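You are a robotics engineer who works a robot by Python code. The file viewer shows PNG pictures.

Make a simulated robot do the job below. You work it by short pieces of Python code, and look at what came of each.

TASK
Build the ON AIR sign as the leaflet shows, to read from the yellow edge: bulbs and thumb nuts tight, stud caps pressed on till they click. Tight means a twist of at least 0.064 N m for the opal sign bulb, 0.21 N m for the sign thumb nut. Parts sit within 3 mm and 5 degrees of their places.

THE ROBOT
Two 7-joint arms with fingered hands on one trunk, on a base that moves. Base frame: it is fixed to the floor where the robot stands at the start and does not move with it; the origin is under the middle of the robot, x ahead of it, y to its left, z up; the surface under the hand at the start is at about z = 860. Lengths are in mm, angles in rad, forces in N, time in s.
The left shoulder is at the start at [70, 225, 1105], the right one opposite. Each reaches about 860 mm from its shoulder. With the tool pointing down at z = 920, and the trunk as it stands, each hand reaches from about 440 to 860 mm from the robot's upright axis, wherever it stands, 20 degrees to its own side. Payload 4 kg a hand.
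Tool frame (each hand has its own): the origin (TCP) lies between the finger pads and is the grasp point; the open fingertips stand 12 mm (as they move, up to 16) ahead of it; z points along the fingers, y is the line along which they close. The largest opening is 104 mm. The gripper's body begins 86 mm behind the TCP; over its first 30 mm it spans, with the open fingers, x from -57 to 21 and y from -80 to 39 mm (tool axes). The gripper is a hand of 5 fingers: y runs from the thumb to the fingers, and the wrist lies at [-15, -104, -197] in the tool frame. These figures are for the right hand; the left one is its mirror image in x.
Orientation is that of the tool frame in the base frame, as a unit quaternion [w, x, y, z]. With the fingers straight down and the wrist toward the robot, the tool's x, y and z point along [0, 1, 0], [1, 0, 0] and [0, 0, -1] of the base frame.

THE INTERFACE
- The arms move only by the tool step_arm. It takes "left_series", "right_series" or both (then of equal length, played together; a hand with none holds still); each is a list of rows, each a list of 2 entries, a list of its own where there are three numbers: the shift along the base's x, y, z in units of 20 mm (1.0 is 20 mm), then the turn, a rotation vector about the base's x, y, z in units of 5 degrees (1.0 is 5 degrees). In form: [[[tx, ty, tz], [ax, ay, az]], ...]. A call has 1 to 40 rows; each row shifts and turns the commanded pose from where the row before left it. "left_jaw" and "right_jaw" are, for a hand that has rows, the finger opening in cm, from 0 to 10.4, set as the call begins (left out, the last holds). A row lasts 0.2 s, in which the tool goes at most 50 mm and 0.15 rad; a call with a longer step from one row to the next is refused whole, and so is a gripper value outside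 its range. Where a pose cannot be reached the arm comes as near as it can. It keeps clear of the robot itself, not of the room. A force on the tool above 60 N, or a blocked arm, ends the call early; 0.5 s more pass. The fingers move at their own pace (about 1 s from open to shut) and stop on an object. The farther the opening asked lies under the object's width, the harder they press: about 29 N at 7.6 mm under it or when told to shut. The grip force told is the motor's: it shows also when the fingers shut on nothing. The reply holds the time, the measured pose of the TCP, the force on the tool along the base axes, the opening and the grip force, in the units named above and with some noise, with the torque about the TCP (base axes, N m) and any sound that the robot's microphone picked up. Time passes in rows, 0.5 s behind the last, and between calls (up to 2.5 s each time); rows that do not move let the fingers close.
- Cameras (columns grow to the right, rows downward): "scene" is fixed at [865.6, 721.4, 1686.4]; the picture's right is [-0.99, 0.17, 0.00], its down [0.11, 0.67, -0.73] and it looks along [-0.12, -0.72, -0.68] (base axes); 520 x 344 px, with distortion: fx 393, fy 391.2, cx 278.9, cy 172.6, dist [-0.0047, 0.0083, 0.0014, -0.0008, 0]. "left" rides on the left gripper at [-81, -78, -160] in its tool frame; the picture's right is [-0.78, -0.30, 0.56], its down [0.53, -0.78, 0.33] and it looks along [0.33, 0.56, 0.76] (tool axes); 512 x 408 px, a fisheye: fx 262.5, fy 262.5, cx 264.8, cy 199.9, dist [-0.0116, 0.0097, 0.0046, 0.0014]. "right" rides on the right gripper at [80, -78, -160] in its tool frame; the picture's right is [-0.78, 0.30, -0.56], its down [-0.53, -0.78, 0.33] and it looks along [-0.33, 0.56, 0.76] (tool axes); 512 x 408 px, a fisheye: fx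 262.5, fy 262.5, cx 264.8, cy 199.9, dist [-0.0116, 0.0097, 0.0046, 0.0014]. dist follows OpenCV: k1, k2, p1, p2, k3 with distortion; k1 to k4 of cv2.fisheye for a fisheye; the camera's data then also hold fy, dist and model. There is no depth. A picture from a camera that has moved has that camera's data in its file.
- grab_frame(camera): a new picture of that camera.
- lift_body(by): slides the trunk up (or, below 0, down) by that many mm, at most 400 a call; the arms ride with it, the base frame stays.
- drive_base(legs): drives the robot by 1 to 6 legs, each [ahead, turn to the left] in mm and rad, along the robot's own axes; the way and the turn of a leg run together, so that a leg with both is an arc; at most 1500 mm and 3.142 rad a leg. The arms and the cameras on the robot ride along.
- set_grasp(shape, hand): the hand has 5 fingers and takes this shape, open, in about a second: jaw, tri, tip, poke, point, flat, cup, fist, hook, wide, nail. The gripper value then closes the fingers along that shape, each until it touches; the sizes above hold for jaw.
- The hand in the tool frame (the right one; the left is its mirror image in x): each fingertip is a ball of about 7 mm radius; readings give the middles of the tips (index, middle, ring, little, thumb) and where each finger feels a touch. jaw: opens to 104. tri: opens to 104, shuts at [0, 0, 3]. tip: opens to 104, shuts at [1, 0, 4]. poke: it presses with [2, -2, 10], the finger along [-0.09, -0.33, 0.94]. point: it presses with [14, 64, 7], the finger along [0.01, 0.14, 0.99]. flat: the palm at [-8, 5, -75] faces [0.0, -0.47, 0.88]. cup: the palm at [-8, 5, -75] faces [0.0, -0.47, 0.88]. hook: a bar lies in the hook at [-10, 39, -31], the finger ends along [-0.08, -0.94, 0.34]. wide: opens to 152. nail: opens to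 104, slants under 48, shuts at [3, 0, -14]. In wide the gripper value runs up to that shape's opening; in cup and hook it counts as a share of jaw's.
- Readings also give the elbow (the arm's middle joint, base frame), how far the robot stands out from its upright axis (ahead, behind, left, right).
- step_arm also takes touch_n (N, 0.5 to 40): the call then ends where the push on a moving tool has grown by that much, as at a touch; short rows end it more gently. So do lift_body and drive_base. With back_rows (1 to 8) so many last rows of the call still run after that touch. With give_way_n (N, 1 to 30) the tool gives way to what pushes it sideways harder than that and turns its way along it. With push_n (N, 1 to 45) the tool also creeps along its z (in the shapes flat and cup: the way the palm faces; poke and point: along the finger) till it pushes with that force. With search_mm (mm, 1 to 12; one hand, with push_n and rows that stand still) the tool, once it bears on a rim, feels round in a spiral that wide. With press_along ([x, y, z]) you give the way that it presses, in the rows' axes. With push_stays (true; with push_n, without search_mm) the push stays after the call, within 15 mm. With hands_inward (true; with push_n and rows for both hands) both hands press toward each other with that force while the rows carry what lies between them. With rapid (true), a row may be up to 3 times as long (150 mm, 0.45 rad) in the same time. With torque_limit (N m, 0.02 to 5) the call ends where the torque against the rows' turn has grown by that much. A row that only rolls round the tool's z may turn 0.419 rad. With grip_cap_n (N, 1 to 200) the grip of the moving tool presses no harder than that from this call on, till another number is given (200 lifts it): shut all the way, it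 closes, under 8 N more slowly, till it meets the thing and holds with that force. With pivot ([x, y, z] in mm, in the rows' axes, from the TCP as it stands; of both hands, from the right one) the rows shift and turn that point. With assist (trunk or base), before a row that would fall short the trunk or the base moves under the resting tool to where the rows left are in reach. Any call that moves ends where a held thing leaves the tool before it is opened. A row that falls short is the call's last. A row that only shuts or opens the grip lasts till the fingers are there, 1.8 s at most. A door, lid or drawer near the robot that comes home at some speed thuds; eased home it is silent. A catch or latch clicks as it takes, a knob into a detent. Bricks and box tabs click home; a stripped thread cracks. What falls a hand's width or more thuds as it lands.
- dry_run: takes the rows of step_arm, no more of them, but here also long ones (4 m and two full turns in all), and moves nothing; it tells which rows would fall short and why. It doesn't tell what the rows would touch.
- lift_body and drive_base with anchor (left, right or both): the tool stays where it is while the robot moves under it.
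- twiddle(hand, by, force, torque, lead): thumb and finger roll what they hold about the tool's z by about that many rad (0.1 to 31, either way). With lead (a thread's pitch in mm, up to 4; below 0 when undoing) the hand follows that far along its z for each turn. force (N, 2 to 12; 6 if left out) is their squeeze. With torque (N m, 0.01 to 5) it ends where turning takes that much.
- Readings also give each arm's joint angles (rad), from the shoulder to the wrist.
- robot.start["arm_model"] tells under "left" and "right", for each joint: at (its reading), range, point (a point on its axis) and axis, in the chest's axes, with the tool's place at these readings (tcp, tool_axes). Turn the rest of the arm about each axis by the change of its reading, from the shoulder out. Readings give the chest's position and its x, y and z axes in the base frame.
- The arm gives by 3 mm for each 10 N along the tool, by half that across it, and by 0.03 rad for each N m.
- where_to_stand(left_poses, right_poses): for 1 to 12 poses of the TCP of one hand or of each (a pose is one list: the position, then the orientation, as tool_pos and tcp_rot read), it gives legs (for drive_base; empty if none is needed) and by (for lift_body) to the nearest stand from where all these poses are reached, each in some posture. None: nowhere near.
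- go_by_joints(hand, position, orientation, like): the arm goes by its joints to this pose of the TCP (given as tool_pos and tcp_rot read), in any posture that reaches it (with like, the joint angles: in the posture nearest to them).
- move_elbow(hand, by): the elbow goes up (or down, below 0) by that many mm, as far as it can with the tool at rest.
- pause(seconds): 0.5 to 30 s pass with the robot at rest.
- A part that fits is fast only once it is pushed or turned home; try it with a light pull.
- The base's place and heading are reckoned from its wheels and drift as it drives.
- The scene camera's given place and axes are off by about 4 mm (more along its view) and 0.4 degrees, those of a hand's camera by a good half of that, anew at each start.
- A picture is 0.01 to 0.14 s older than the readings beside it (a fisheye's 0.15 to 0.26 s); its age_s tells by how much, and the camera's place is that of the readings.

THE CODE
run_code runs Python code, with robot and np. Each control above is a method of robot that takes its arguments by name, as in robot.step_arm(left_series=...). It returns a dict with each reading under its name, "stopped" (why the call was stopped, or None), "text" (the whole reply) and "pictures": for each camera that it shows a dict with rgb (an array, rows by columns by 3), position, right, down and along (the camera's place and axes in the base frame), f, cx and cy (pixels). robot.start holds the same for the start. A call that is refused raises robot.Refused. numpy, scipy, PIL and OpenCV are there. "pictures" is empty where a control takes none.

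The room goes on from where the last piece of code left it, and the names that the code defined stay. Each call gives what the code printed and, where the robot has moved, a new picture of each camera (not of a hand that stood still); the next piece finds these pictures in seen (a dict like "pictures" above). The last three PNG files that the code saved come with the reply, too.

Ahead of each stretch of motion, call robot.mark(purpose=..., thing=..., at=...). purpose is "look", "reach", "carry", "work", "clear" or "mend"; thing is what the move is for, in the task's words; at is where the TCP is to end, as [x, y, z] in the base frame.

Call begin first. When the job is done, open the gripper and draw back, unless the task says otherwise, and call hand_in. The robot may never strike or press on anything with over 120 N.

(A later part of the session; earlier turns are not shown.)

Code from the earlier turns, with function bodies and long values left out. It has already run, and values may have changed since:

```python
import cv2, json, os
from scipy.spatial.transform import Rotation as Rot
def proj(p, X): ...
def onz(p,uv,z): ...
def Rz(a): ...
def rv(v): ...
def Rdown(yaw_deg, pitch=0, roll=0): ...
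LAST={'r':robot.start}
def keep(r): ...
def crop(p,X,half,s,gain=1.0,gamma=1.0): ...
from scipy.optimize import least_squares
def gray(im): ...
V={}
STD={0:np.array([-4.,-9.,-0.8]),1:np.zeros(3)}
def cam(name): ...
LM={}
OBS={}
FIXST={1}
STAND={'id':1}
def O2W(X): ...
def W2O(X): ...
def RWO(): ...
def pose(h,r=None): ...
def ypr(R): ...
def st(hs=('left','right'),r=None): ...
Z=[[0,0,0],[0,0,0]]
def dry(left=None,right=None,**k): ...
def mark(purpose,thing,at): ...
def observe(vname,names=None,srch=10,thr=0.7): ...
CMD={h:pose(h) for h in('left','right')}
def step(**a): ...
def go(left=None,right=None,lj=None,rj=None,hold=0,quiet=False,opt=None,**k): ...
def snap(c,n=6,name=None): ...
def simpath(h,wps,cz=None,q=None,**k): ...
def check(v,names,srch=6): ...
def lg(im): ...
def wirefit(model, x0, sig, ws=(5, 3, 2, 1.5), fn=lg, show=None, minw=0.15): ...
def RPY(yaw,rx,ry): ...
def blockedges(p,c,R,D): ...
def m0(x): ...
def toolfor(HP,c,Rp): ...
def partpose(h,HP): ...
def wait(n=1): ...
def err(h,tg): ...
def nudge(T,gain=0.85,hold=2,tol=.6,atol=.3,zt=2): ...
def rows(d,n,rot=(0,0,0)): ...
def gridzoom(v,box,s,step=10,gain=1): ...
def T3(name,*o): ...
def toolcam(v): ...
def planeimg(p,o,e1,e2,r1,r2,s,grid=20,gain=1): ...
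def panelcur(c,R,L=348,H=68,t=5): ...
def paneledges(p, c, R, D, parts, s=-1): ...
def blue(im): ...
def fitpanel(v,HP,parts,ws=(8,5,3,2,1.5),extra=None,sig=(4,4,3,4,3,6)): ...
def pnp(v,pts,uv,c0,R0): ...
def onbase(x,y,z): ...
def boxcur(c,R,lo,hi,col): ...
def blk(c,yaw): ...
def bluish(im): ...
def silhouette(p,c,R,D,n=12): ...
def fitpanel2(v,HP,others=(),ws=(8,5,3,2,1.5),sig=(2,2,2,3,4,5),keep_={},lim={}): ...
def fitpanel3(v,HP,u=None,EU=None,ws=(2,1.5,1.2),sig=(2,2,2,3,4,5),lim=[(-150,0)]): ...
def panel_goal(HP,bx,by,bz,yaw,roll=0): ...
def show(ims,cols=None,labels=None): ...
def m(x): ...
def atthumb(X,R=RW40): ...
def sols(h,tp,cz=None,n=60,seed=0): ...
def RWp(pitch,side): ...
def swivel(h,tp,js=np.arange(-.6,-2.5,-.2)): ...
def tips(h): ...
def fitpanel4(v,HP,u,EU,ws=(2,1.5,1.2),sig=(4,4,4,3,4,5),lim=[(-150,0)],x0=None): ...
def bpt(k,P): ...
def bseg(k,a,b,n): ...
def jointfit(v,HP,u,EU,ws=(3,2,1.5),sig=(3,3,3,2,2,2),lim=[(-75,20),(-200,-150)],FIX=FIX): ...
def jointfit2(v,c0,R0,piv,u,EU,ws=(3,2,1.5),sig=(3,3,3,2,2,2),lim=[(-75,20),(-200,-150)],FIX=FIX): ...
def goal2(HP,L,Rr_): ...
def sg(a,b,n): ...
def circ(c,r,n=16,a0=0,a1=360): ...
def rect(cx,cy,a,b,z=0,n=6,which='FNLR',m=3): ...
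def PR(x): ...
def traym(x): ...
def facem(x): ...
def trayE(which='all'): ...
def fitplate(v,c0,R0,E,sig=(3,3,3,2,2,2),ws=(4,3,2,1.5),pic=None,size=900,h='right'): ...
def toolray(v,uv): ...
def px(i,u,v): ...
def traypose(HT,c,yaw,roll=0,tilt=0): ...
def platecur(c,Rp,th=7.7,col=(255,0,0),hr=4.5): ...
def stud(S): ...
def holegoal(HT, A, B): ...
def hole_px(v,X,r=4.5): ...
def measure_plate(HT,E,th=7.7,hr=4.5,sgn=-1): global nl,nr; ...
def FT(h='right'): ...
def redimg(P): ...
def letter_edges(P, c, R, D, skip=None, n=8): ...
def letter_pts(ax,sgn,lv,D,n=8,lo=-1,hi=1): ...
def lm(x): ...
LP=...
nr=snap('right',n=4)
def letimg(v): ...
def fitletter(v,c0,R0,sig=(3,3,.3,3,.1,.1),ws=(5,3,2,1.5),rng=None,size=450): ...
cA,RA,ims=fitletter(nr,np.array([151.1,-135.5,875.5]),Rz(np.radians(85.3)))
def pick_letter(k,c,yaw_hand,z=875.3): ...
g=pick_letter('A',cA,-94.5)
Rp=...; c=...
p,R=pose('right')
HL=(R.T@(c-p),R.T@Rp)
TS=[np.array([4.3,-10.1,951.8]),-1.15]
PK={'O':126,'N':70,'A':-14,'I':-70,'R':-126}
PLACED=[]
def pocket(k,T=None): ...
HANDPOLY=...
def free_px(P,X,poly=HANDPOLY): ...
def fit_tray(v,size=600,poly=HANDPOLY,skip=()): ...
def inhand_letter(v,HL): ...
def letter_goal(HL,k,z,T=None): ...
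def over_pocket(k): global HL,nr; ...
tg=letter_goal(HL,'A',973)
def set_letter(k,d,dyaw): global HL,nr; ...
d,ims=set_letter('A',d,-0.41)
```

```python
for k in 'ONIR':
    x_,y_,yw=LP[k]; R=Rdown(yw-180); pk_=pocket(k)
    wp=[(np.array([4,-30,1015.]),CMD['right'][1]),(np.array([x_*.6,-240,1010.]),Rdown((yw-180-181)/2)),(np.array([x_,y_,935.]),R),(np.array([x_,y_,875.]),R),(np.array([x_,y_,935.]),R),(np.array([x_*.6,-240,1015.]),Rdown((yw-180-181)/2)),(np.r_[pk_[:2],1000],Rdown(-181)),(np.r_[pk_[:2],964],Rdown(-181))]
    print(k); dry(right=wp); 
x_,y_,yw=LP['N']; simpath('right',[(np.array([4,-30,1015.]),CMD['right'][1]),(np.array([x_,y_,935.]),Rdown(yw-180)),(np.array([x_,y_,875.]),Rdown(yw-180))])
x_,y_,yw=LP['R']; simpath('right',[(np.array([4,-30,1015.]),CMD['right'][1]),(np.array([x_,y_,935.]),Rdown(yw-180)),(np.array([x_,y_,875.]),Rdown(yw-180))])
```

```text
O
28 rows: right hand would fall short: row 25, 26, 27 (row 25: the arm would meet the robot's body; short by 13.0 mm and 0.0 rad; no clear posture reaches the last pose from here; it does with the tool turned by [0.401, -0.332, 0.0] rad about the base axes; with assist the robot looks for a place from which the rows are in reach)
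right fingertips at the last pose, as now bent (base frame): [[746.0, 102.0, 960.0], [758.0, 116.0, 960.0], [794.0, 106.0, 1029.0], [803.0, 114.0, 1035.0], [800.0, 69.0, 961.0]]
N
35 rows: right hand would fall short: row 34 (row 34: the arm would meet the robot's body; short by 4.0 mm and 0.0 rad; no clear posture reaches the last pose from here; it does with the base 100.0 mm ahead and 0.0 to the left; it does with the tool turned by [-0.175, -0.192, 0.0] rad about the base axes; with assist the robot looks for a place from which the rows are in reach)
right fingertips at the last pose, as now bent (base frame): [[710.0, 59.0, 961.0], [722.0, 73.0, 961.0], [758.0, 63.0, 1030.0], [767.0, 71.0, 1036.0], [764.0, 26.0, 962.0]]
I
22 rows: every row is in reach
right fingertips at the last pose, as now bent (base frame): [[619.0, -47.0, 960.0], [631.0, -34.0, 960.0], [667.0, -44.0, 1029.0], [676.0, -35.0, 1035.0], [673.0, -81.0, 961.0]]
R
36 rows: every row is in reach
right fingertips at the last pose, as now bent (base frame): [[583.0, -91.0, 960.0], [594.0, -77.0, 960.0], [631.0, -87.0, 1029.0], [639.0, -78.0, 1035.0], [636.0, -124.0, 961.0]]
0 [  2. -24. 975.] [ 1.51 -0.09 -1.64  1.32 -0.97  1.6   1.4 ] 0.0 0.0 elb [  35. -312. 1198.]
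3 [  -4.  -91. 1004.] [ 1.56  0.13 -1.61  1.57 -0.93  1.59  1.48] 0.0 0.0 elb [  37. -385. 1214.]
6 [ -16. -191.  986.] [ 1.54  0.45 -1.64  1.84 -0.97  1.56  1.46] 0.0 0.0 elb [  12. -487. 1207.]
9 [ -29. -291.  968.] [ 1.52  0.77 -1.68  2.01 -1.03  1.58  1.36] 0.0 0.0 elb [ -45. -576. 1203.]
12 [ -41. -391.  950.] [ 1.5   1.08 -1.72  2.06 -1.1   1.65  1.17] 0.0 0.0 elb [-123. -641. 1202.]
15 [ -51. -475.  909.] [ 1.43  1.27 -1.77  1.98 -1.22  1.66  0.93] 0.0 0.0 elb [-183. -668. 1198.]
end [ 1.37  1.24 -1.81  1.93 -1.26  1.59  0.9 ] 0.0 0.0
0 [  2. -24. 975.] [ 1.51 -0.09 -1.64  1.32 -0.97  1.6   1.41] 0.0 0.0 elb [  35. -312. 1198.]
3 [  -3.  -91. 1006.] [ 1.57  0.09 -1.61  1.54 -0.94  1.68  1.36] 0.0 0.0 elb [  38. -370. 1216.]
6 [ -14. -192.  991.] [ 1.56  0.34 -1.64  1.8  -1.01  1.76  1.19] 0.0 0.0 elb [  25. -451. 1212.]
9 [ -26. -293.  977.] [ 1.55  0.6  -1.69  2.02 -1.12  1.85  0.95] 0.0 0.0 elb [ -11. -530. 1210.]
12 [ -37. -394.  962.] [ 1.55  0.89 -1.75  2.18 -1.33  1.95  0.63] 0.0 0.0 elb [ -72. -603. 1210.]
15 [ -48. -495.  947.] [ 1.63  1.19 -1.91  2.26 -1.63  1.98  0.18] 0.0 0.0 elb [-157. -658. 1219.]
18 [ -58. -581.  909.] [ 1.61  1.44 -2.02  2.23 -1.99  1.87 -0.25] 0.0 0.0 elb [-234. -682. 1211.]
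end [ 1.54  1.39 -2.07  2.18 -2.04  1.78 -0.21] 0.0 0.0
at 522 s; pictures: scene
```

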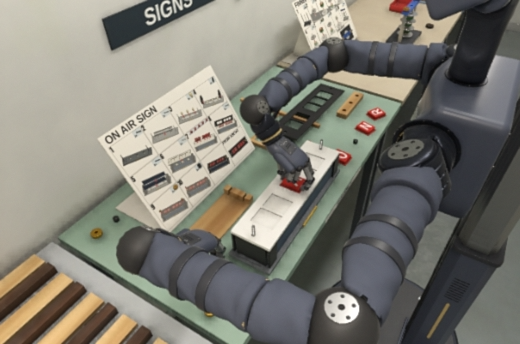

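```python
for k in 'ON':
    x_,y_,yw=LP[k]; R=Rdown(yw); pk_=pocket(k)
    wp=[(np.array([4,-30,1015.]),CMD['right'][1]),(np.array([70,-200,1010.]),Rdown(-90)),(np.array([x_+20,y_,935.]),Rdown(yw-20)),(np.array([x_,y_,915.]),R),(np.array([x_,y_,875.]),R),(np.array([x_,y_,925.]),R),(np.array([90,-250,960.]),R),(np.array([90,-100,1000.]),R),(np.r_[pk_[:2],990],Rdown(-1)),(np.r_[pk_[:2],964],Rdown(-1))]
    print(k); dry(right=wp); simpath('right',wp)
for k in 'ON':
  for yw,pt in((-181,-12),(-181,-20)):
    wp=[(np.array([4,-30,1015.]),CMD['right'][1]),(np.r_[pocket(k)[:2],1000],Rdown(yw,pt)),(np.r_[pocket(k)[:2],964],Rdown(yw,pt))]; print(k,pt); dry(right=wp)
```

```text
O
23 rows: right hand would fall short: row 13, 14, 15, 22, 23 (row 13: joint 4 at its end (1 is at the shoulder); short by 25.0 mm and 0.244 rad; no clear posture reaches the last pose from here; it does with the tool turned by [0.262, 0.017, 0.0] rad about the base axes; with assist the robot looks for a place from which the rows are in reach)
right fingertips at the last pose, as now bent (base frame): [[804.0, 77.0, 960.0], [792.0, 63.0, 960.0], [756.0, 73.0, 1029.0], [747.0, 64.0, 1035.0], [751.0, 110.0, 961.0]]
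0 [  2. -24. 976.] [ 1.51 -0.09 -1.64  1.32 -0.97  1.6   1.41] 0.0 0.0 elb [  35. -312. 1198.]
3 [  15.  -57. 1014.] [ 1.58 -0.07 -1.61  1.33 -0.95  1.79  1.21] 0.0 0.0 elb [  37. -319. 1221.]
6 [  30.  -97. 1013.] [ 1.6  -0.04 -1.63  1.38 -1.04  1.96  0.89] 0.0 0.0 elb [  37. -327. 1226.]
9 [  45. -136. 1012.] [ 1.7   0.   -1.75  1.5  -1.12  1.98  0.52] 0.0 0.0 elb [  36. -343. 1257.]
12 [  59. -176. 1010.] [ 1.76  0.09 -1.81  1.67 -1.28  1.97  0.19] 0.0 0.0 elb [  33. -371. 1275.]
15 [  56. -211.  999.] [ 1.78  0.2  -1.85  1.91 -1.49  1.93 -0.07] 0.0 0.0 elb [  28. -409. 1281.]
18 [  30. -242.  975.] [ 1.79  0.31 -1.93  2.19 -1.72  1.84 -0.25] 0.0 0.0 elb [  21. -444. 1280.]
21 [   1. -271.  950.] [ 1.8   0.43 -2.08  2.45 -2.04  1.74 -0.43] 0.0 0.0 elb [   8. -482. 1277.]
22 [  -8. -280.  942.] [ 1.83  0.43 -2.17  2.48 -2.13  1.66 -0.49] 6.9 0.015 elb [   5. -484. 1286.]
23 [ -17. -286.  934.] [ 1.92  0.37 -2.31  2.48 -2.2   1.5  -0.52] 19.6 0.039 elb [   5. -468. 1311.]
24 [ -25. -290.  927.] [ 2.04  0.24 -2.49  2.48 -2.28  1.29 -0.47] 30.1 0.056 elb [   3. -428. 1349.]
25 [ -32. -290.  918.] [ 2.    0.26 -2.54  2.48 -2.41  1.26 -0.54] 37.7 0.063 elb [   6. -436. 1337.]
26 [ -36. -290.  891.] [ 1.82  0.38 -2.54  2.48 -2.62  1.37 -0.64] 32.7 0.042 elb [  11. -474. 1278.]
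27 [ -33. -289.  914.] [ 1.96  0.33 -2.54  2.48 -2.49  1.26 -0.64] 40.2 0.063 elb [   5. -458. 1322.]
28 [  -6. -280.  933.] [ 2.1   0.33 -2.54  2.48 -2.42  1.15 -0.67] 25.2 0.044 elb [ -12. -457. 1363.]
29 [  27. -270.  943.] [ 2.16  0.35 -2.54  2.48 -2.41  1.12 -0.69] 2.5 0.004 elb [ -24. -462. 1380.]
30 [  60. -259.  952.] [ 2.2   0.33 -2.52  2.39 -2.33  1.03 -0.77] 0.0 0.0 elb [ -29. -457. 1391.]
33 [  90. -169.  982.] [ 2.23  0.11 -2.33  2.17 -2.01  1.   -0.88] 0.0 0.0 elb [ -23. -382. 1409.]
36 [ 77. -66. 998.] [ 2.22 -0.13 -2.16  1.96 -1.79  1.07 -0.93] 0.0 0.0 elb [ -25. -300. 1405.]
39 [ 38.  34. 994.] [ 2.15 -0.37 -2.02  1.74 -1.7   1.19 -0.96] 0.0 0.0 elb [ -33. -224. 1374.]
41 [ 13. 100. 989.] [ 1.29 -0.37 -1.49  1.56 -2.44  1.96 -1.32] 25.8 0.091 elb [  -1. -223. 1137.]
42 [  7. 116. 976.] [ 1.26 -0.37 -1.51  1.54 -2.44  1.97 -1.28] 47.6 0.16 elb [  -4. -223. 1127.]
43 [  7. 116. 964.] [ 1.25 -0.37 -1.55  1.54 -2.45  1.92 -1.3 ] 41.4 0.115 elb [  -5. -222. 1124.]
end [ 1.25 -0.37 -1.55  1.54 -2.45  1.92 -1.3 ] 41.4 0.115
N
24 rows: right hand would fall short: row 11, 12, 13, 14, 15, 16, 17 (row 11: joint 4 at its end (1 is at the shoulder); short by 23.0 mm and 0.07 rad; another posture of the arm reaches the last pose; with assist the robot looks for a place from which the rows are in reach)
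right fingertips at the last pose, as now bent (base frame): [[767.0, 34.0, 960.0], [756.0, 20.0, 960.0], [720.0, 30.0, 1029.0], [711.0, 22.0, 1035.0], [714.0, 67.0, 961.0]]
0 [  2. -24. 976.] [ 1.51 -0.09 -1.64  1.32 -0.97  1.6   1.41] 0.0 0.0 elb [  35. -312. 1198.]
3 [  14.  -57. 1014.] [ 1.58 -0.07 -1.61  1.33 -0.95  1.79  1.21] 0.0 0.0 elb [  37. -319. 1221.]
6 [  30.  -96. 1013.] [ 1.6  -0.04 -1.63  1.38 -1.04  1.95  0.89] 0.0 0.0 elb [  37. -327. 1226.]
9 [  45. -136. 1012.] [ 1.7   0.   -1.75  1.49 -1.11  1.98  0.52] 0.0 0.0 elb [  36. -343. 1257.]
12 [  60. -176. 1010.] [ 1.76  0.09 -1.81  1.66 -1.28  1.97  0.19] 0.0 0.0 elb [  33. -371. 1276.]
15 [  56. -238. 1000.] [ 1.79  0.28 -1.86  1.97 -1.51  1.92 -0.08] 0.0 0.0 elb [  23. -435. 1284.]
18 [  20. -335.  973.] [ 1.83  0.62 -2.02  2.37 -1.84  1.82 -0.33] 0.0 0.0 elb [ -23. -538. 1281.]
20 [  -3. -399.  956.] [ 1.94  0.87 -2.28  2.48 -2.13  1.66 -0.62] 16.5 0.036 elb [ -80. -601. 1286.]
21 [ -15. -431.  947.] [ 2.05  1.01 -2.48  2.48 -2.27  1.5  -0.83] 30.1 0.059 elb [-123. -632. 1291.]
22 [ -27. -460.  938.] [ 2.08  1.31 -2.54  2.48 -2.45  1.4  -1.17] 37.3 0.066 elb [-204. -674. 1250.]
23 [ -36. -473.  930.] [ 2.07  1.56 -2.54  2.48 -2.55  1.29 -1.49] 39.0 0.064 elb [-276. -687. 1210.]
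24 [ -44. -475.  923.] [ 1.87  1.7  -2.36  2.48 -2.59  1.16 -1.69] 38.7 0.063 elb [-318. -685. 1196.]
25 [ -51. -475.  907.] [ 1.67  1.76 -2.25  2.48 -2.69  0.99 -1.78] 32.8 0.052 elb [-342. -683. 1201.]
26 [ -52. -475.  898.] [ 1.56  1.74 -2.2   2.48 -2.76  0.97 -1.73] 29.0 0.044 elb [-336. -684. 1206.]
27 [ -42. -460.  925.] [ 1.6   1.68 -2.09  2.48 -2.57  1.05 -1.79] 39.8 0.068 elb [-314. -686. 1207.]
28 [ -23. -430.  932.] [ 1.72  1.47 -2.18  2.48 -2.54  1.18 -1.62] 39.9 0.068 elb [-245. -684. 1214.]
29 [  -5. -401.  937.] [ 1.83  1.23 -2.27  2.48 -2.51  1.27 -1.41] 33.8 0.058 elb [-174. -665. 1237.]
30 [  14. -371.  941.] [ 1.91  1.02 -2.32  2.48 -2.46  1.32 -1.22] 23.1 0.04 elb [-117. -633. 1265.]
31 [  33. -341.  946.] [ 1.92  0.87 -2.3   2.48 -2.42  1.36 -1.09] 8.9 0.016 elb [ -80. -602. 1282.]
33 [  70. -282.  955.] [ 1.89  0.64 -2.17  2.37 -2.29  1.4  -1.02] 0.0 0.0 elb [ -31. -545. 1293.]
36 [  90. -182.  978.] [ 1.87  0.33 -2.01  2.16 -2.09  1.47 -0.97] 0.0 0.0 elb [  13. -450. 1304.]
39 [ 78. -80. 998.] [ 1.86  0.04 -1.88  1.96 -1.96  1.54 -0.96] 0.0 0.0 elb [  26. -355. 1307.]
42 [ 30.  14. 993.] [ 1.84 -0.23 -1.83  1.82 -1.95  1.55 -0.98] 0.0 0.0 elb [  17. -268. 1296.]
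45 [  6.  60. 964.] [ 1.78 -0.37 -1.86  1.71 -1.99  1.52 -0.99] 0.0 0.0 elb [   5. -223. 1274.]
end [ 1.78 -0.37 -1.86  1.71 -1.99  1.52 -0.99] 0.0 0.0
O -12
8 rows: right hand would fall short: row 5, 6, 7 (row 5: the arm would meet the robot's body; short by 6.0 mm and 0.0 rad; no clear posture reaches the last pose from here; it does with the tool turned by [0.192, -0.157, 0.052] rad about the base axes; with assist the robot looks for a place from which the rows are in reach)
right fingertips at the last pose, as now bent (base frame): [[747.0, 101.0, 954.0], [759.0, 115.0, 954.0], [784.0, 114.0, 1029.0], [791.0, 124.0, 1035.0], [799.0, 69.0, 968.0]]
O -20
8 rows: right hand would fall short: row 6, 7 (row 6: the arm would meet the robot's body; short by 35.0 mm and 0.087 rad; no clear posture reaches the last pose from here; it does with the tool turned by [0.192, -0.157, 0.087] rad about the base axes; with assist the robot looks for a place from which the rows are in reach)
right fingertips at the last pose, as now bent (base frame): [[749.0, 100.0, 950.0], [760.0, 113.0, 950.0], [777.0, 120.0, 1027.0], [784.0, 130.0, 1033.0], [799.0, 69.0, 972.0]]
N -12
7 rows: every row is in reach
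right fingertips at the last pose, as now bent (base frame): [[711.0, 58.0, 954.0], [723.0, 72.0, 954.0], [747.0, 72.0, 1029.0], [755.0, 81.0, 1035.0], [763.0, 26.0, 968.0]]
N -20
7 rows: every row is in reach
right fingertips at the last pose, as now bent (base frame): [[712.0, 57.0, 950.0], [724.0, 71.0, 950.0], [741.0, 77.0, 1027.0], [748.0, 87.0, 1033.0], [762.0, 26.0, 972.0]]
at 522 s; pictures: scene
```

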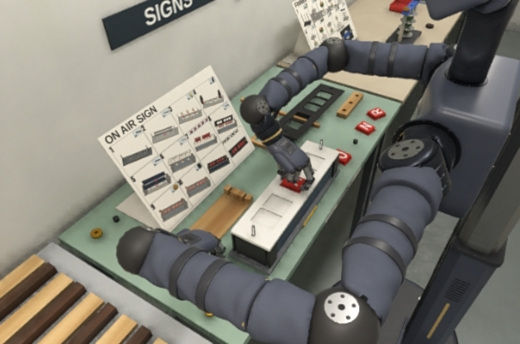

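```python
def release_letter(k):
    mark('clear','letter '+k,pose('right')[0]+[0,0,45]); CMD['right']=pose('right')
    step(right_series=[Z]*2+rows([0,0,12],1),right_jaw=6.4); PLACED.append(k)
def grab_letter(k,via,off=0,z=875.5,jaw=66):
    x_,y_,yw=LP[k]; R=Rdown(yw-180); p=np.array([x_,y_,z])+R[:,0]*off
    mark('reach','letter '+k,p)
    go(right=via+[(p+[0,0,70],R),(p+[0,0,17],R)],rj=jaw,quiet=True,blend=30)
    r=step(right_series=rows([0,0,-16],4)+[Z],touch_n=3); st('right')
    if r['stopped'] and pose('right')[0][2]>z+2.5: return None
    r=step(right_series=[Z]*3,right_jaw=4.0,grip_cap_n=12); st('right')
    p,R=pose('right'); t_=R.T@(np.array([x_,y_,875.5])-p); t_[1]=-0.5; HL=(t_,R.T@Rz(np.radians(ypr(R)[0]+180)))
    LM[k]['gone']=True
    v=snap('right',n=3); HL,c,Rp,ims=inhand_letter(v,HL); print('in hand',np.round(HL[0],1)); return HL
release_letter('A')
HL=grab_letter('I',[(np.array([6,-34,1008.]),CMD['right'][1]),(np.array([62,-235,1012.]),Rdown(-191))],off=5)
if HL:
    tg=letter_goal(HL,'I',973); mark('carry','letter I',tg[0]+[0,0,-9]); p=CMD['right'][0]
    go(right=[(p+[0,-3,60],CMD['right'][1]),(np.array([60,-255,1012.]),Rdown(-190)),(tg[0]+[10,-30,38],Rdown(-183)),tg],hold=3,blend=25)
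    wait(); T,d,ims=over_pocket('I'); show(ims,2)
```

```text
right p [  63.3 -285.4  876.1] ypr [166.8   0.1   0.1] F [-1.3 -0.4 -0.4] T [ 0.01 -0.01  0.05] gap 65.8 grip 0.1 elb [ -19. -533. 1154.] q [ 1.36  0.6  -1.7   1.55 -1.15  1.58  1.12]
  stopped: None | clock: 527.8 | right joints allow a turn about the tool's z of: [1.745, -4.189] | chest z 1217.7
right p [  63.3 -285.1  876.2] ypr [166.8   0.1  -0. ] F [ 0.5  0.3 -0.7] T [-0.02  0.01  0.  ] gap 46.0 grip 11.9 elb [ -19. -533. 1154.] q [ 1.36  0.6  -1.7   1.55 -1.15  1.58  1.12]
  stopped: None | clock: 529.2 | left_mean force: [-0.13, 0.34, 0.11] | right_mean force: [0.1, 0.3, -0.07] | right_touch: [[8.2, 26.2, 4.6], [-9.6, 26.1, 4.2], -, -, [-0.1, -25.9, 3.3]] | right joints allow a turn about the tool's z of: [1.745, -4.189] | chest z 1217.7
letter [  65.4 -278.2  875. ] [-14.45  -0.69  -0.25] sd [0.41 0.34 0.62 0.46 0.93 0.73]
in hand [-7.2 -0.5  1.2]
right p [  1.  -88.  974.6] ypr [179.9   1.2  -0.4] F [ 0.8 -0.5 -0.4] T [0.02 0.03 0.01] gap 46.1 grip 12.5 elb [  35. -380. 1194.] q [ 1.49  0.1  -1.63  1.51 -0.99  1.62  1.39]
  stopped: None | clock: 532.3 | left_mean force: [0.03, -0.59, 0.09] | right_mean force: [0.32, 0.14, -0.74] | right_touch: [[7.9, 26.1, 3.9], [-8.6, 26.2, 4.1], -, -, [-0.6, -25.9, 3.4]] | right joints allow a turn about the tool's z of: [1.396, -4.538] | chest z 1219.7
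letter [  1.1 -80.1 972.9] [-1.21 -0.94 -0.25] sd [0.36 0.27 0.57 0.43 0.81 0.76]
tray [  3.6  -9.1 952. ] [-1.23  0.1  -0.07] sd [0.07 0.09 0.18 0.03 0.13 0.08]
pocket minus letter foot [ 0.8  1.1 -5.8] yaw -0.02
at 533 s; pictures: scene, right, v069.png
```

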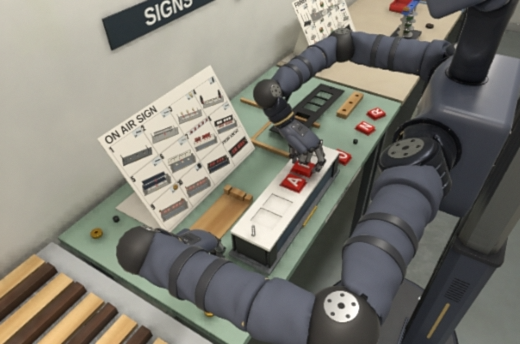

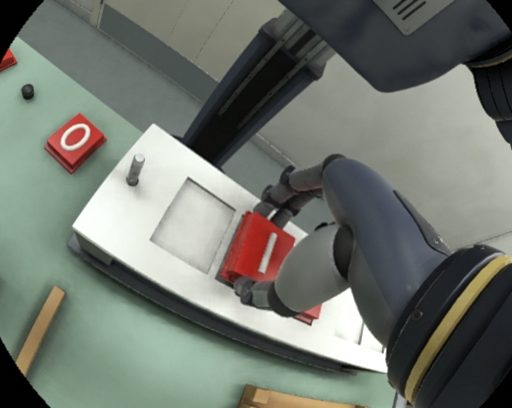

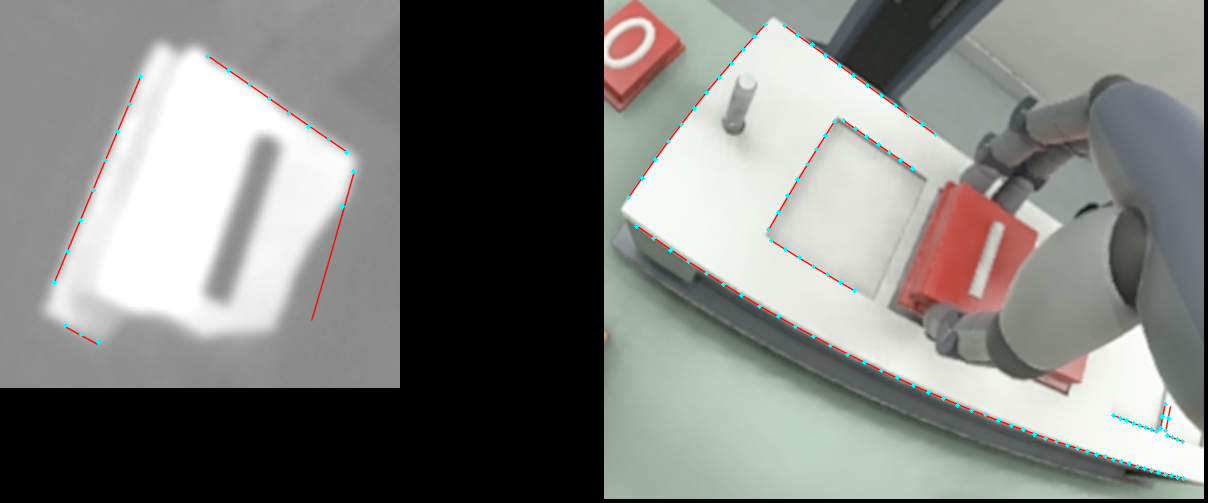

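```python
d,ims=set_letter('I',np.array([0.5,1.4,-6.5]),0); show(ims,2)
```

```text
right p [  2.8 -84.8 964.9] ypr [179.9   1.   -0.5] F [-0.8  0.1  0.7] T [ 0.03 -0.01  0.  ] gap 45.9 grip 12.5 elb [  36. -373. 1186.] q [ 1.48  0.09 -1.64  1.5  -1.    1.61  1.37]
  stopped: stopped in row 7 (right hand): the force on the tool changed by as much as was asked; the commanded pose now lies on the row's line, as far along as the tool got | clock: 534.8 | right_touch: [[9.2, 25.5, 4.4], [-8.7, 24.9, 3.5], -, -, [1.1, -26.4, 4.1]] | right joints allow a turn about the tool's z of: [1.396, -4.712] | stopped in row 7 (right hand): the force on the tool changed by as much as was asked; the commanded pose now lies on the row's line, as far along as the tool got | chest z 1219.7
letter [  2.2 -77.1 962.3] [-2.1  -1.78 -0.32] sd [0.33 0.26 0.56 0.4  0.78 0.76]
tray [  3.9  -8.6 952.1] [-1.25  0.11 -0.08] sd [0.08 0.09 0.23 0.04 0.13 0.09]
pocket minus letter foot [-0.3 -1.4  4.8] went -9.9
at 535 s; pictures: scene, right, v070.png
```

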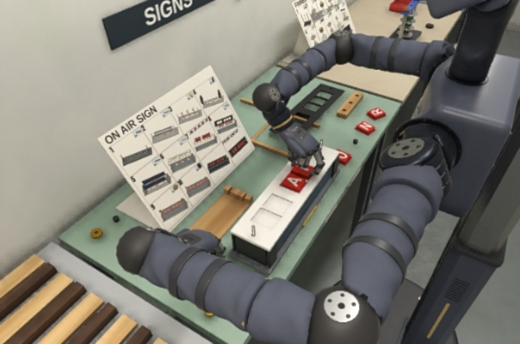

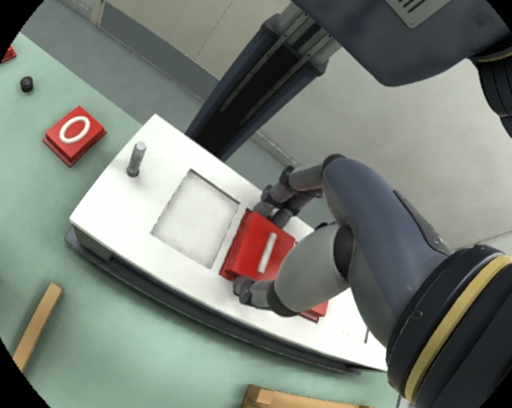

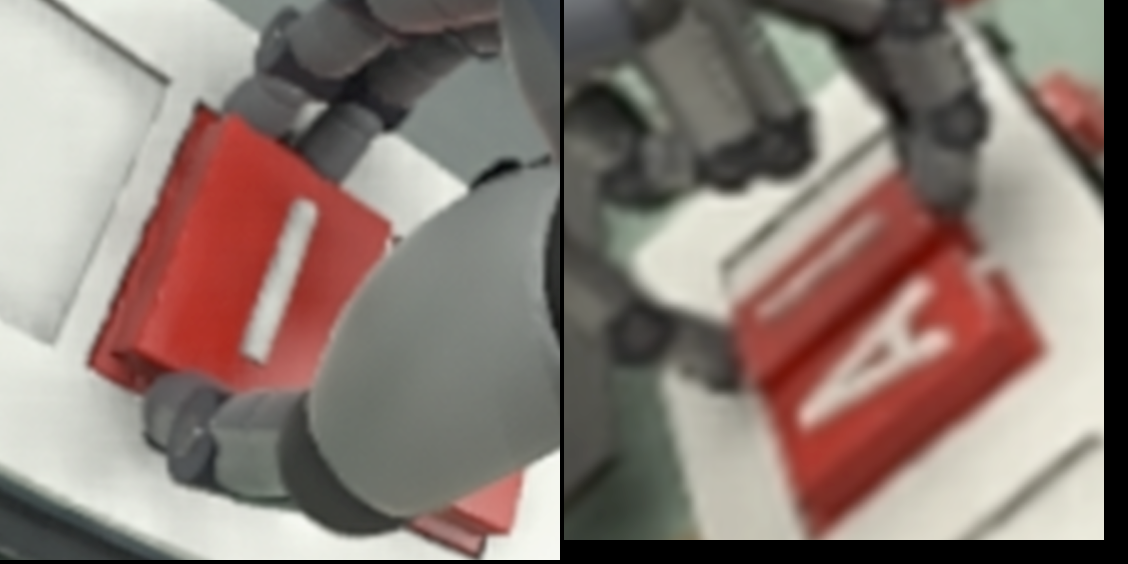

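```python
release_letter('I')
via=[(np.array([4,-95,1010.]),CMD['right'][1]),(np.array([0,-260,1015.]),Rdown(-168)),(np.array([-40,-500,975.]),Rdown(-132))]
HL=grab_letter('R',via,z=875.3)
if HL:
    tg=letter_goal(HL,'R',973.5); tg=(tg[0],Rdown(ypr(tg[1])[0])); mark('carry','letter R',tg[0]+[0,0,-9]); p=CMD['right'][0]
    go(right=[(p+[0,0,50],CMD['right'][1]),(np.array([-25,-430,985.]),Rdown(-145)),(np.array([0,-250,1020.]),Rdown(-172)),(tg[0]+[0,-12,42],Rdown(-181)),tg],hold=3,blend=25)
    wait(); T,d,ims=over_pocket('R'); show(ims,2)
```

```text
right p [ -58.1 -581.6  876.6] ypr [-118.6    0.3    0. ] F [0.3 0.5 0.2] T [-0.02  0.01  0.  ] gap 66.9 grip 0.1 elb [-214. -677. 1218.] q [ 1.7   1.37 -2.24  2.18 -2.01  1.75 -0.19]
  stopped: None | clock: 541.9 | right joints allow a turn about the tool's z of: [3.84, -2.269] | chest z 1218.1
right p [ -58.3 -581.6  876.7] ypr [-118.6    0.1    0.1] F [0.5 0.8 0.9] T [-0.02 -0.02  0.  ] gap 45.6 grip 11.3 elb [-214. -677. 1218.] q [ 1.7   1.37 -2.24  2.18 -2.01  1.75 -0.19]
  stopped: None | clock: 543.4 | left_mean force: [0.06, 0.17, -0.17] | right_mean force: [-0.25, -0.04, 0.06] | right_touch: [[8.4, 25.8, 4.6], [-8.1, 25.9, 3.8], -, -, [-0.6, -25.6, 3.8]] | right joints allow a turn about the tool's z of: [3.84, -2.269] | chest z 1218.1
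letter [ -59.6 -580.3  874.5] [60.39 -0.89 -0.52] sd [0.33 0.28 0.53 0.42 0.69 0.9 ]
in hand [-1.8 -0.5  2.1]
right p [   2.9 -140.   975.9] ypr [-179.8   -0.     0. ] F [0.4 1.  0. ] T [ 0.01  0.01 -0.01] gap 45.6 grip 12.2 elb [  33. -412. 1251.] q [ 1.69  0.22 -1.85  1.65 -0.84  1.47  1.26]
  stopped: None | clock: 547.7 | left_mean force: [-0.29, -0.06, 0.15] | right_mean force: [-0.27, 0.04, -0.63] | right_touch: [[7.8, 24.8, 5.0], [-9.9, 25.5, 3.6], -, -, [-0.1, -28.0, 3.0]] | right joints allow a turn about the tool's z of: [1.745, -4.538] | chest z 1218.6
letter [   3.  -137.5  973. ] [-0.33 -1.75 -0.49] sd [0.3  0.23 0.51 0.39 0.78 0.76]
tray [  3.9  -9.9 951.4] [-1.25 -0.03  0.06] sd [0.11 0.1  0.43 0.05 0.15 0.13]
pocket minus letter foot [-2.2  1.7 -6.5] yaw -0.92
at 548 s; pictures: scene, right, v071.png
```

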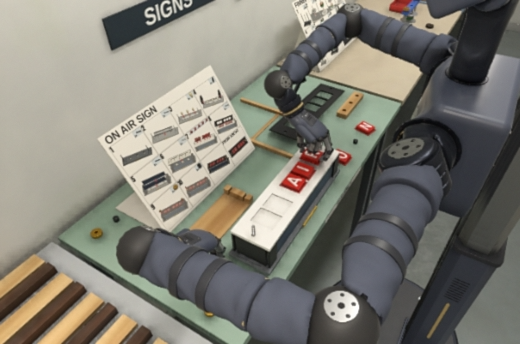

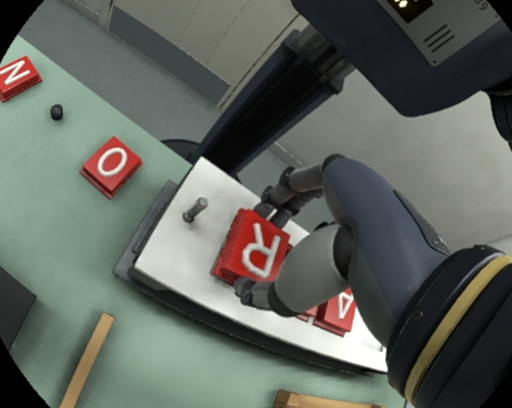

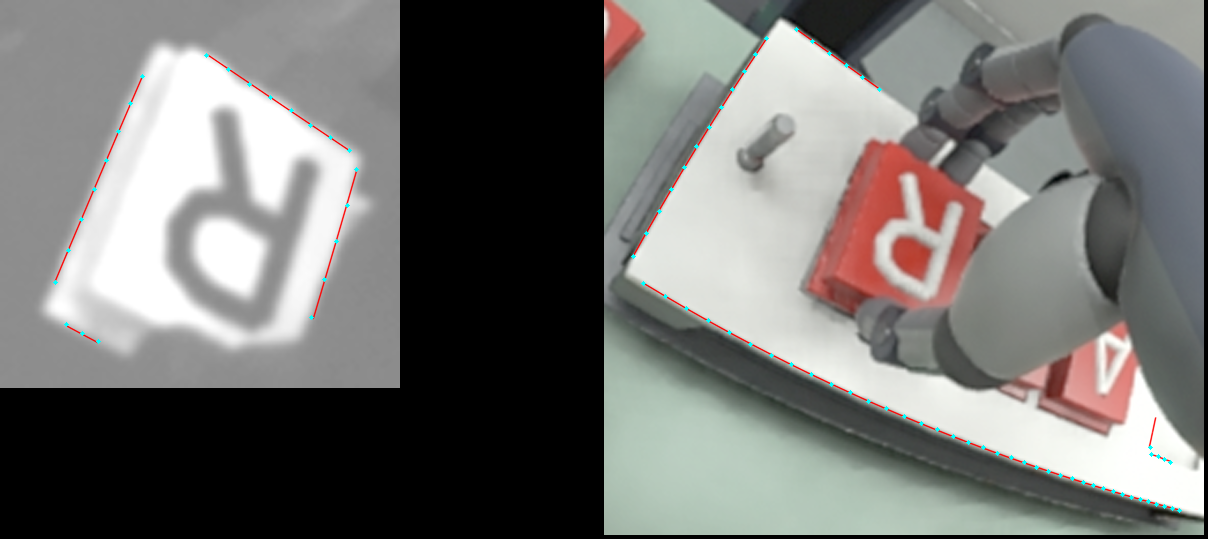

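```python
def fine_letter(k,d,dyaw,tol=0.9):
    print('cmd-pose',np.round(CMD['right'][0]-pose('right')[0],1))
    step(right_series=rows([d[0]*.85,d[1]*.85,d[2]+1.5],2,[0,0,dyaw*.8])+[Z]*3); st('right')
    T,d,ims=over_pocket(k); return d
d=fine_letter('R',np.array([-2.4,2.0,-6.5]),-0.9)
if np.abs(d[:2]).max()<1.6:
    d,ims=set_letter('R',d*[.6,.6,1],0); show(ims,2)
```

```text
cmd-pose [-1.6  2.  -0.2]
right p [  -2.6 -137.9  970.9] ypr [179.4   0.    0.1] F [-0.4  0.8  0.2] T [-0.01 -0.02  0.01] gap 45.9 grip 12.1 elb [  31. -416. 1249.] q [ 1.68  0.22 -1.86  1.66 -0.84  1.46  1.28]
  stopped: None | clock: 549.3 | left_mean force: [-0.2, 0.13, -0.15] | right_mean force: [0.18, 0.08, -0.19] | right_touch: [[8.4, 24.7, 4.0], [-9.1, 24.7, 4.3], -, -, [0.9, -27.0, 3.4]] | right joints allow a turn about the tool's z of: [1.571, -4.712] | chest z 1218.6
letter [  -2.3 -136.2  967.6] [-2.83 -1.82 -0.82] sd [0.25 0.23 0.48 0.36 0.73 0.72]
tray [  2.9  -9.4 952.1] [-1.24  0.01 -0.04] sd [0.1  0.1  0.35 0.05 0.14 0.11]
pocket minus letter foot [ 2.   1.  -0.4] yaw 1.59
at 549 s; pictures: scene, right
```

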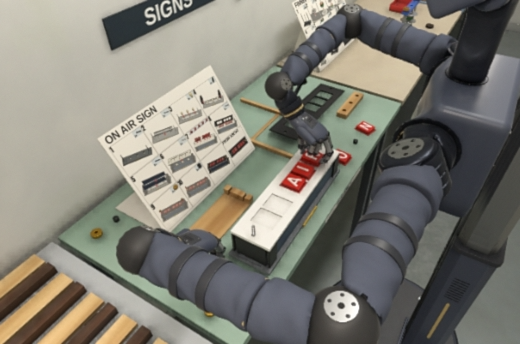

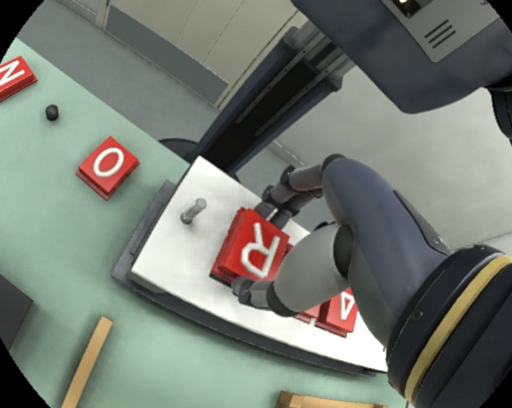

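```python
print('cmd-pose',np.round(CMD['right'][0]-pose('right')[0],1))
step(right_series=rows([2.0,1.0,-0.8],1)+[Z]*2); st('right')
e=np.array([-0.3,-136.7])-pose('right')[0][:2]; print(e)
d,ims=set_letter('R',np.r_[np.clip(e,-1.5,1.5)*.7,-2.0],0); show(ims,2)
```

```text
cmd-pose [ 1.8  1.6 -0.3]
right p [   2.7 -135.8  970. ] ypr [179.4   0.1   0.2] F [-0.6 -0.6 -0.5] T [-0.01  0.02 -0.02] gap 45.9 grip 12.0 elb [  30. -412. 1248.] q [ 1.68  0.21 -1.86  1.64 -0.84  1.46  1.27]
  stopped: None | clock: 550.0 | left_mean force: [0.3, 0.21, -0.01] | right_mean force: [0.01, -0.11, -0.4] | right_touch: [[7.9, 25.3, 4.0], [-9.2, 24.9, 4.0], -, -, [0.8, -26.9, 3.5]] | right joints allow a turn about the tool's z of: [1.571, -4.712] | chest z 1218.6
[-3.03352857 -0.86482718]
right p [   0.9 -136.6  965. ] ypr [179.4   0.    0.1] F [-0.1  0.   0.7] T [ 0.01 -0.01  0.01] gap 45.7 grip 12.2 elb [  34. -412. 1245.] q [ 1.67  0.21 -1.87  1.65 -0.85  1.45  1.27]
  stopped: stopped in row 7 (right hand): the force on the tool changed by as much as was asked; the commanded pose now lies on the row's line, as far along as the tool got | clock: 552.0 | right_touch: [[9.1, 24.8, 3.8], [-9.7, 25.4, 4.1], -, -, [-0.3, -26.6, 3.1]] | right joints allow a turn about the tool's z of: [1.571, -4.712] | stopped in row 7 (right hand): the force on the tool changed by as much as was asked; the commanded pose now lies on the row's line, as far along as the tool got | chest z 1218.5
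letter [   0.3 -133.4  961.2] [-1.36 -2.25 -0.67] sd [0.26 0.24 0.51 0.37 0.76 0.76]
tray [  4.   -9.1 953. ] [-1.12  0.06 -0.16] sd [0.11 0.09 0.46 0.05 0.15 0.13]
pocket minus letter foot [ 0.7 -1.5  6.8] went -5.0
at 552 s; pictures: scene, right, v072.png
```

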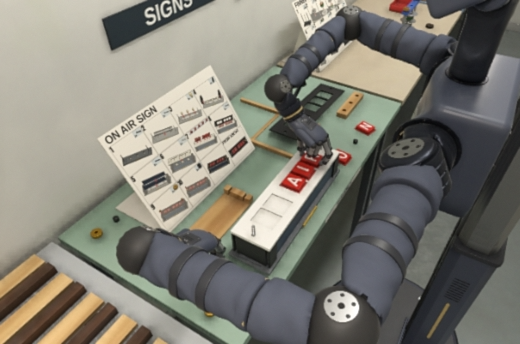

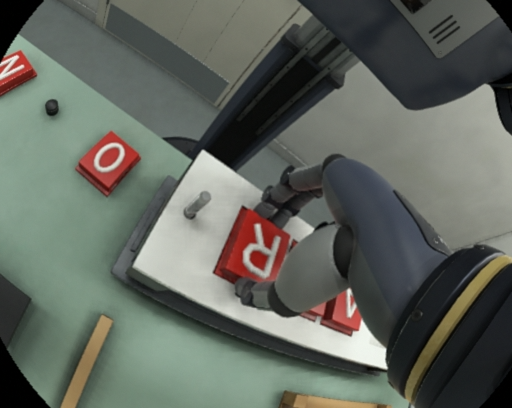

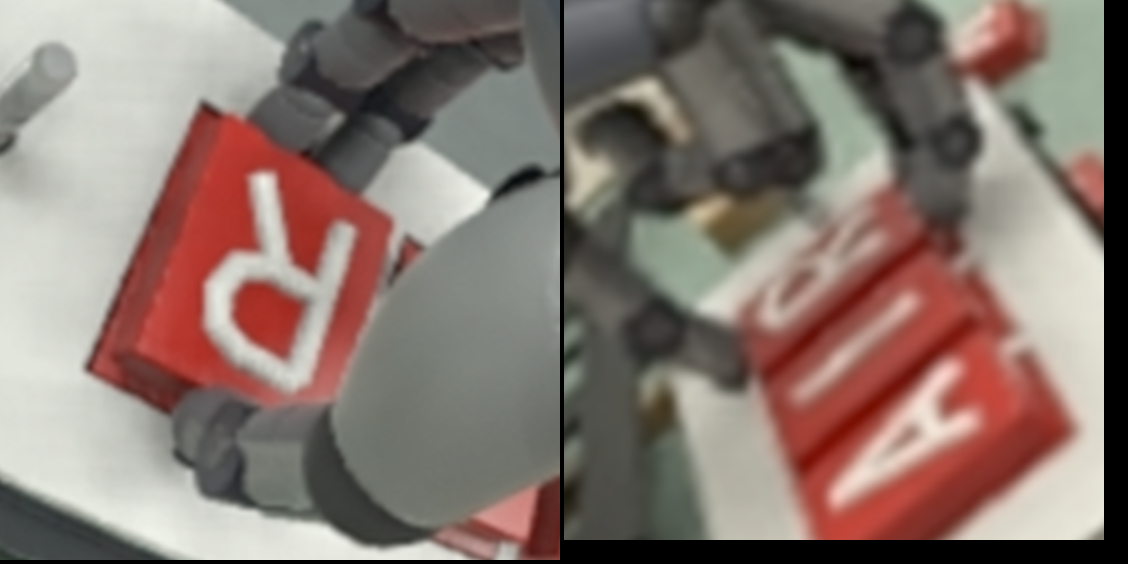

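```python
print(STD,STAND,FIXST)
print(robot.where_to_stand(right_poses=[np.r_[W2O(np.array([7,116,964.])),Rot.from_matrix(RWO()@Rdown(-181)).as_quat()[[3,0,1,2]]].tolist(),np.r_[W2O(np.array([-51,-475,875.])),Rot.from_matrix(RWO()@Rdown(-195)).as_quat()[[3,0,1,2]]].tolist()])['text'])
```

```text
{0: array([-1.86684445, -9.53307835, -0.98795387]), 1: array([0., 0., 0.]), 2: array([ 0.3481317 ,  0.36247724, -0.06378718])} {'id': 2} {1}
legs: [[0.0, 1.107], [167.7, 0.0], [0.0, -1.107]]
by: 0.0
at 552 s; pictures: scene
```

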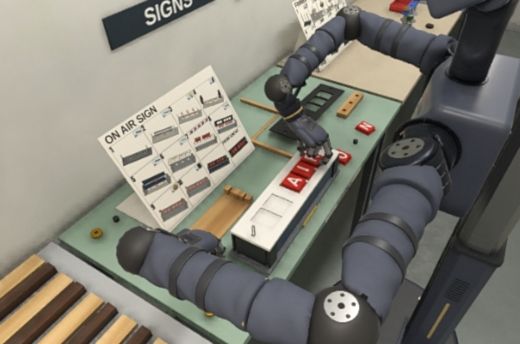

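```python
CH=O2W(LAST['r']['chest position']); print(CH)
def turned(wp,deg):
    Q=Rz(np.radians(-deg)); o=np.r_[CH[:2],0]; return [(Q@(np.array(p,float)-o)+o,Q@R) for p,R in wp]
for deg in(15,18):
    wp=[(np.array([1,-136,1010.]),Rdown(-181)),(np.r_[pocket('O')[:2],1000],Rdown(-181)),(np.r_[pocket('O')[:2],964],Rdown(-181)),(np.r_[pocket('O')[:2],1010],Rdown(-181)),(np.array([-20,-300,1010.]),Rdown(-190)),(np.array([-51.5,-475,930.]),Rdown(-195.4)),(np.array([-51.5,-475,875.]),Rdown(-195.4))]
    dry(right=turned(wp,deg))
```

```text
[-357.89755723 -130.42038236 1218.5       ]
31 rows: every row is in reach
right fingertips at the last pose, as now bent (base frame): [[217.0, -296.0, 870.0], [234.0, -289.0, 870.0], [261.0, -316.0, 940.0], [273.0, -313.0, 945.0], [247.0, -351.0, 871.0]]
31 rows: every row is in reach
right fingertips at the last pose, as now bent (base frame): [[195.0, -289.0, 870.0], [212.0, -283.0, 870.0], [237.0, -311.0, 940.0], [249.0, -309.0, 945.0], [222.0, -345.0, 871.0]]
at 552 s; pictures: scene
```

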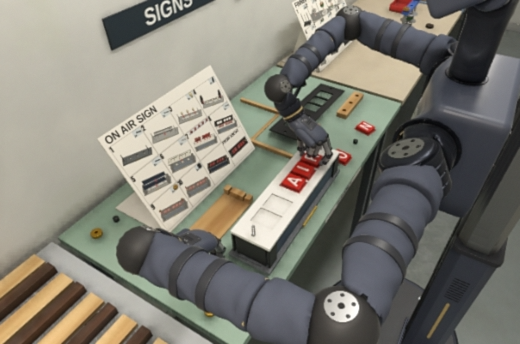

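```python
release_letter('R')
via=[(np.array([0,-142,1012.]),CMD['right'][1]),(np.array([-28,-262,1012.]),Rdown(-185))]
HL=grab_letter('O',via,z=875.3,off=1.5)
if HL:
    tg=letter_goal(HL,'O',973.5); mark('carry','letter O',tg[0]+[0,0,-9]); p=CMD['right'][0]
    go(right=[(p+[0,-2,70],CMD['right'][1]),(np.array([-25,-272,1025.]),Rdown(-192))],hold=0,blend=25)
    nl0=snap('left',n=4); check(nl0,['nut1'])
    r=keep(robot.drive_base(legs=[[0,0.265]],anchor='left'))
    STD[3]=STD[2].copy(); STAND['id']=3
    for h in CMD: CMD[h]=pose(h)
    st(); nl=snap('left',n=4); check(nl,['nut1']); nr=snap('right',n=4)
    T,i2=fit_tray(nr,poly=HANDPOLY); show(i2)
```

```text
right p [ -36.5 -291.7  876.1] ypr [174.    0.2  -0.2] F [ 0.1  0.5 -0.5] T [-0.01  0.01 -0.01] gap 66.6 grip 0.0 elb [ -25. -553. 1208.] q [ 1.56  0.67 -2.03  1.94 -1.1   1.32  1.18]
  stopped: None | clock: 557.6 | right joints allow a turn about the tool's z of: [1.745, -2.618] | chest z 1216.7
right p [ -36.4 -291.6  876.4] ypr [174.    0.2  -0.2] F [-0.2 -0.2  0.8] T [0.01 0.05 0.01] gap 45.9 grip 12.0 elb [ -25. -553. 1208.] q [ 1.56  0.68 -2.03  1.94 -1.1   1.33  1.18]
  stopped: None | clock: 559.2 | left_mean force: [-0.1, 0.1, -0.13] | right_mean force: [0.24, 0.1, 0.17] | right_touch: [[7.3, 23.9, 3.3], [-8.2, 26.1, 5.5], -, -, [-1.0, -25.5, 3.1]] | right joints allow a turn about the tool's z of: [1.745, -2.618] | chest z 1216.7
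letter [ -35.1 -286.7  874.9] [-6.18 -1.03 -0.13] sd [0.29 0.26 0.53 0.4  0.82 0.74]
in hand [-5.  -0.8  1.5]
right p [ -25.6 -273.6 1024.4] ypr [168.    0.    0.1] F [ 0.4 -0.7  0.5] T [-0.01  0.03 -0.04] gap 45.6 grip 12.1 elb [ -39. -562. 1276.] q [ 1.81  0.71 -1.85  2.   -0.82  1.5   1.36]
  stopped: None | clock: 561.1 | right_touch: [[8.9, 24.2, 3.6], [-7.5, 25.0, 5.2], -, -, [-1.7, -27.5, 3.2]] | right joints allow a turn about the tool's z of: [1.571, -2.443] | chest z 1221.0
L_143 nut1 [-0.   1.1]
left p [  12.8  339.9 1000. ] ypr [-89.3   0.1  -0.1] F [ 0.1 -0.6 -0.7] T [0.04 0.   0.01] gap 51.5 grip 0.1 elb [-282.  426. 1168.] q [ 1.17  1.13 -1.08  1.44  2.04 -1.65 -1.5 ]
right p [   1.3 -177.3 1024.2] ypr [-176.2   -0.2    0.2] F [ 0.4 -0.7 -0.5] T [-0.01  0.01  0.02] gap 45.2 grip 12.3 elb [  66. -457. 1281.] q [ 1.83  0.71 -1.87  2.   -0.81  1.49  1.35]
  stopped: None | clock: 564.1 | right_touch: [[9.3, 24.0, 3.9], [-7.8, 24.9, 5.0], -, -, [-0.1, -26.7, 3.7]] | chest z 1219.9
L_144 nut1 [-2.3  1.4]
tray [  4.4  -7.4 951.4] [-1.25 -0.01 -0.06] sd [0.09 0.17 0.37 0.04 0.15 0.14]
at 564 s; pictures: scene, right, left, v073.png
```

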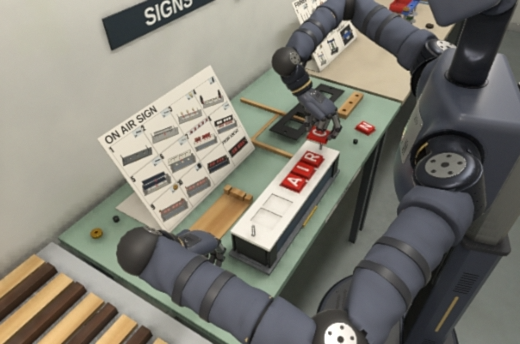

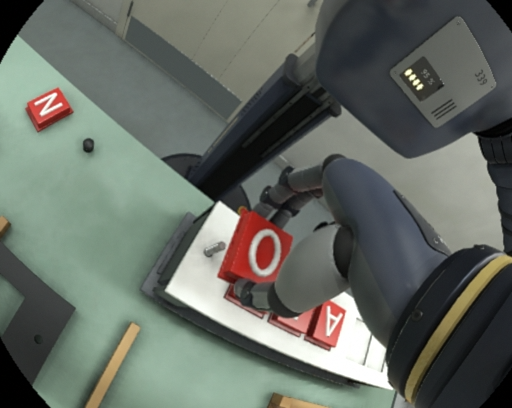

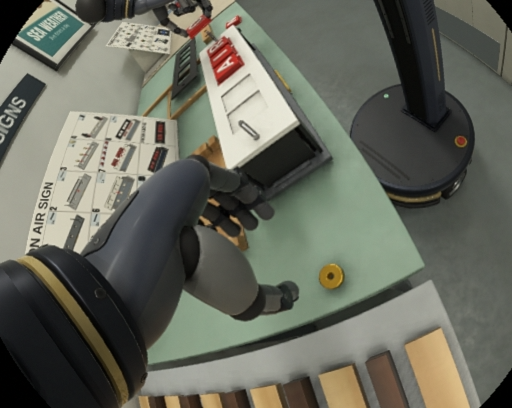

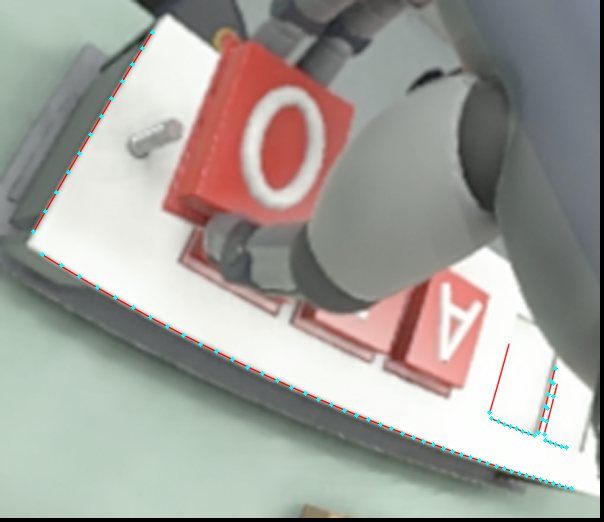

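```python
def lm_seen(v,k):
    observe(v,[k],srch=8,thr=.7)
    return onz(cam(v),OBS.pop((v,k)),LM[k]['X'][2])[:2] if (v,k) in OBS else None
def fix_stand(pairs):
    A=np.array([a for a,b in pairs]); B=np.array([b for a,b in pairs]); s=STD[STAND['id']]; o=CH[:2]
    f=least_squares(lambda x:np.r_[((A-o)@Rz(np.radians(x[2]))[:2,:2].T+o+x[:2]-B).ravel(),x[:2]*.4],np.zeros(3)); x=f.x; Q=Rz(np.radians(x[2]))[:2,:2]
    STD[STAND['id']]=np.r_[Q@(s[:2]-o)+o+x[:2],s[2]+x[2]]; print('stand fix',np.round(x,2),'res',np.round(f.fun,1))
    for h in CMD: CMD[h]=pose(h)
TS=[np.array([3.8,-9.4,951.9]),-1.2]
pairs=[(T[0][:2],TS[0][:2])]
for v,k in((nr,'N'),(nr,'kL'),(nl,'nut1')):
    s_=lm_seen(v,k); print(k,None if s_ is None else np.round(s_-LM[k]['X'][:2],1))
    if s_ is not None: pairs.append((s_,LM[k]['X'][:2]+([-0.4,0.4] if k=='nut1' else 0)))
fix_stand(pairs)
tg=letter_goal(HL,'O',972.5); tg=(tg[0],Rdown(ypr(tg[1])[0])); mark('carry','letter O',tg[0]+[0,0,-9])
go(right=[(tg[0]+[0,-60,35],Rdown(-181)),(tg[0]+[0,0,22],tg[1]),tg],hold=3,blend=25)
wait(); T,d,ims=over_pocket('O'); print('cmd-pose',np.round(CMD['right'][0]-pose('right')[0],1)); show(ims,2)
```

```text
N [-0.6  3.2]
kL [0.8 1.2]
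nut1 [-2.3  1.4]
stand fix [ 0.27 -1.21 -0.08] res [ 1.   0.3 -0.9  1.5  0.8 -0.8 -1.  -0.8  0.1 -0.5]
right p [  7.  111.2 974.5] ypr [179.1  -0.1   0. ] F [ 0.1  0.3 -0.5] T [-0.01  0.    0.  ] gap 44.2 grip 11.8 elb [  63. -178. 1206.] q [ 1.54 -0.16 -1.7   1.05 -0.9   1.52  1.43]
  stopped: None | clock: 567.0 | left_mean force: [0.24, 0.12, 0.01] | right_mean force: [0.11, 0.09, -0.72] | right_touch: [[9.5, 23.6, 3.7], [-7.6, 25.2, 4.6], -, -, [-1.0, -27.7, 3.4]] | right joints allow a turn about the tool's z of: [1.571, -0.524] | chest z 1221.2
letter [  8.2 116.8 972.7] [-0.22 -1.78 -0.55] sd [0.25 0.24 0.51 0.37 0.78 0.73]
tray [  3.8  -9.5 952.7] [-0.86  0.01 -0.02] sd [0.09 0.12 0.22 0.05 0.14 0.1 ]
pocket minus letter foot [-3.  -0.2 -4.9] yaw -0.64
cmd-pose [-1.5  0.4 -0.6]
at 568 s; pictures: scene, right, v074.png
```

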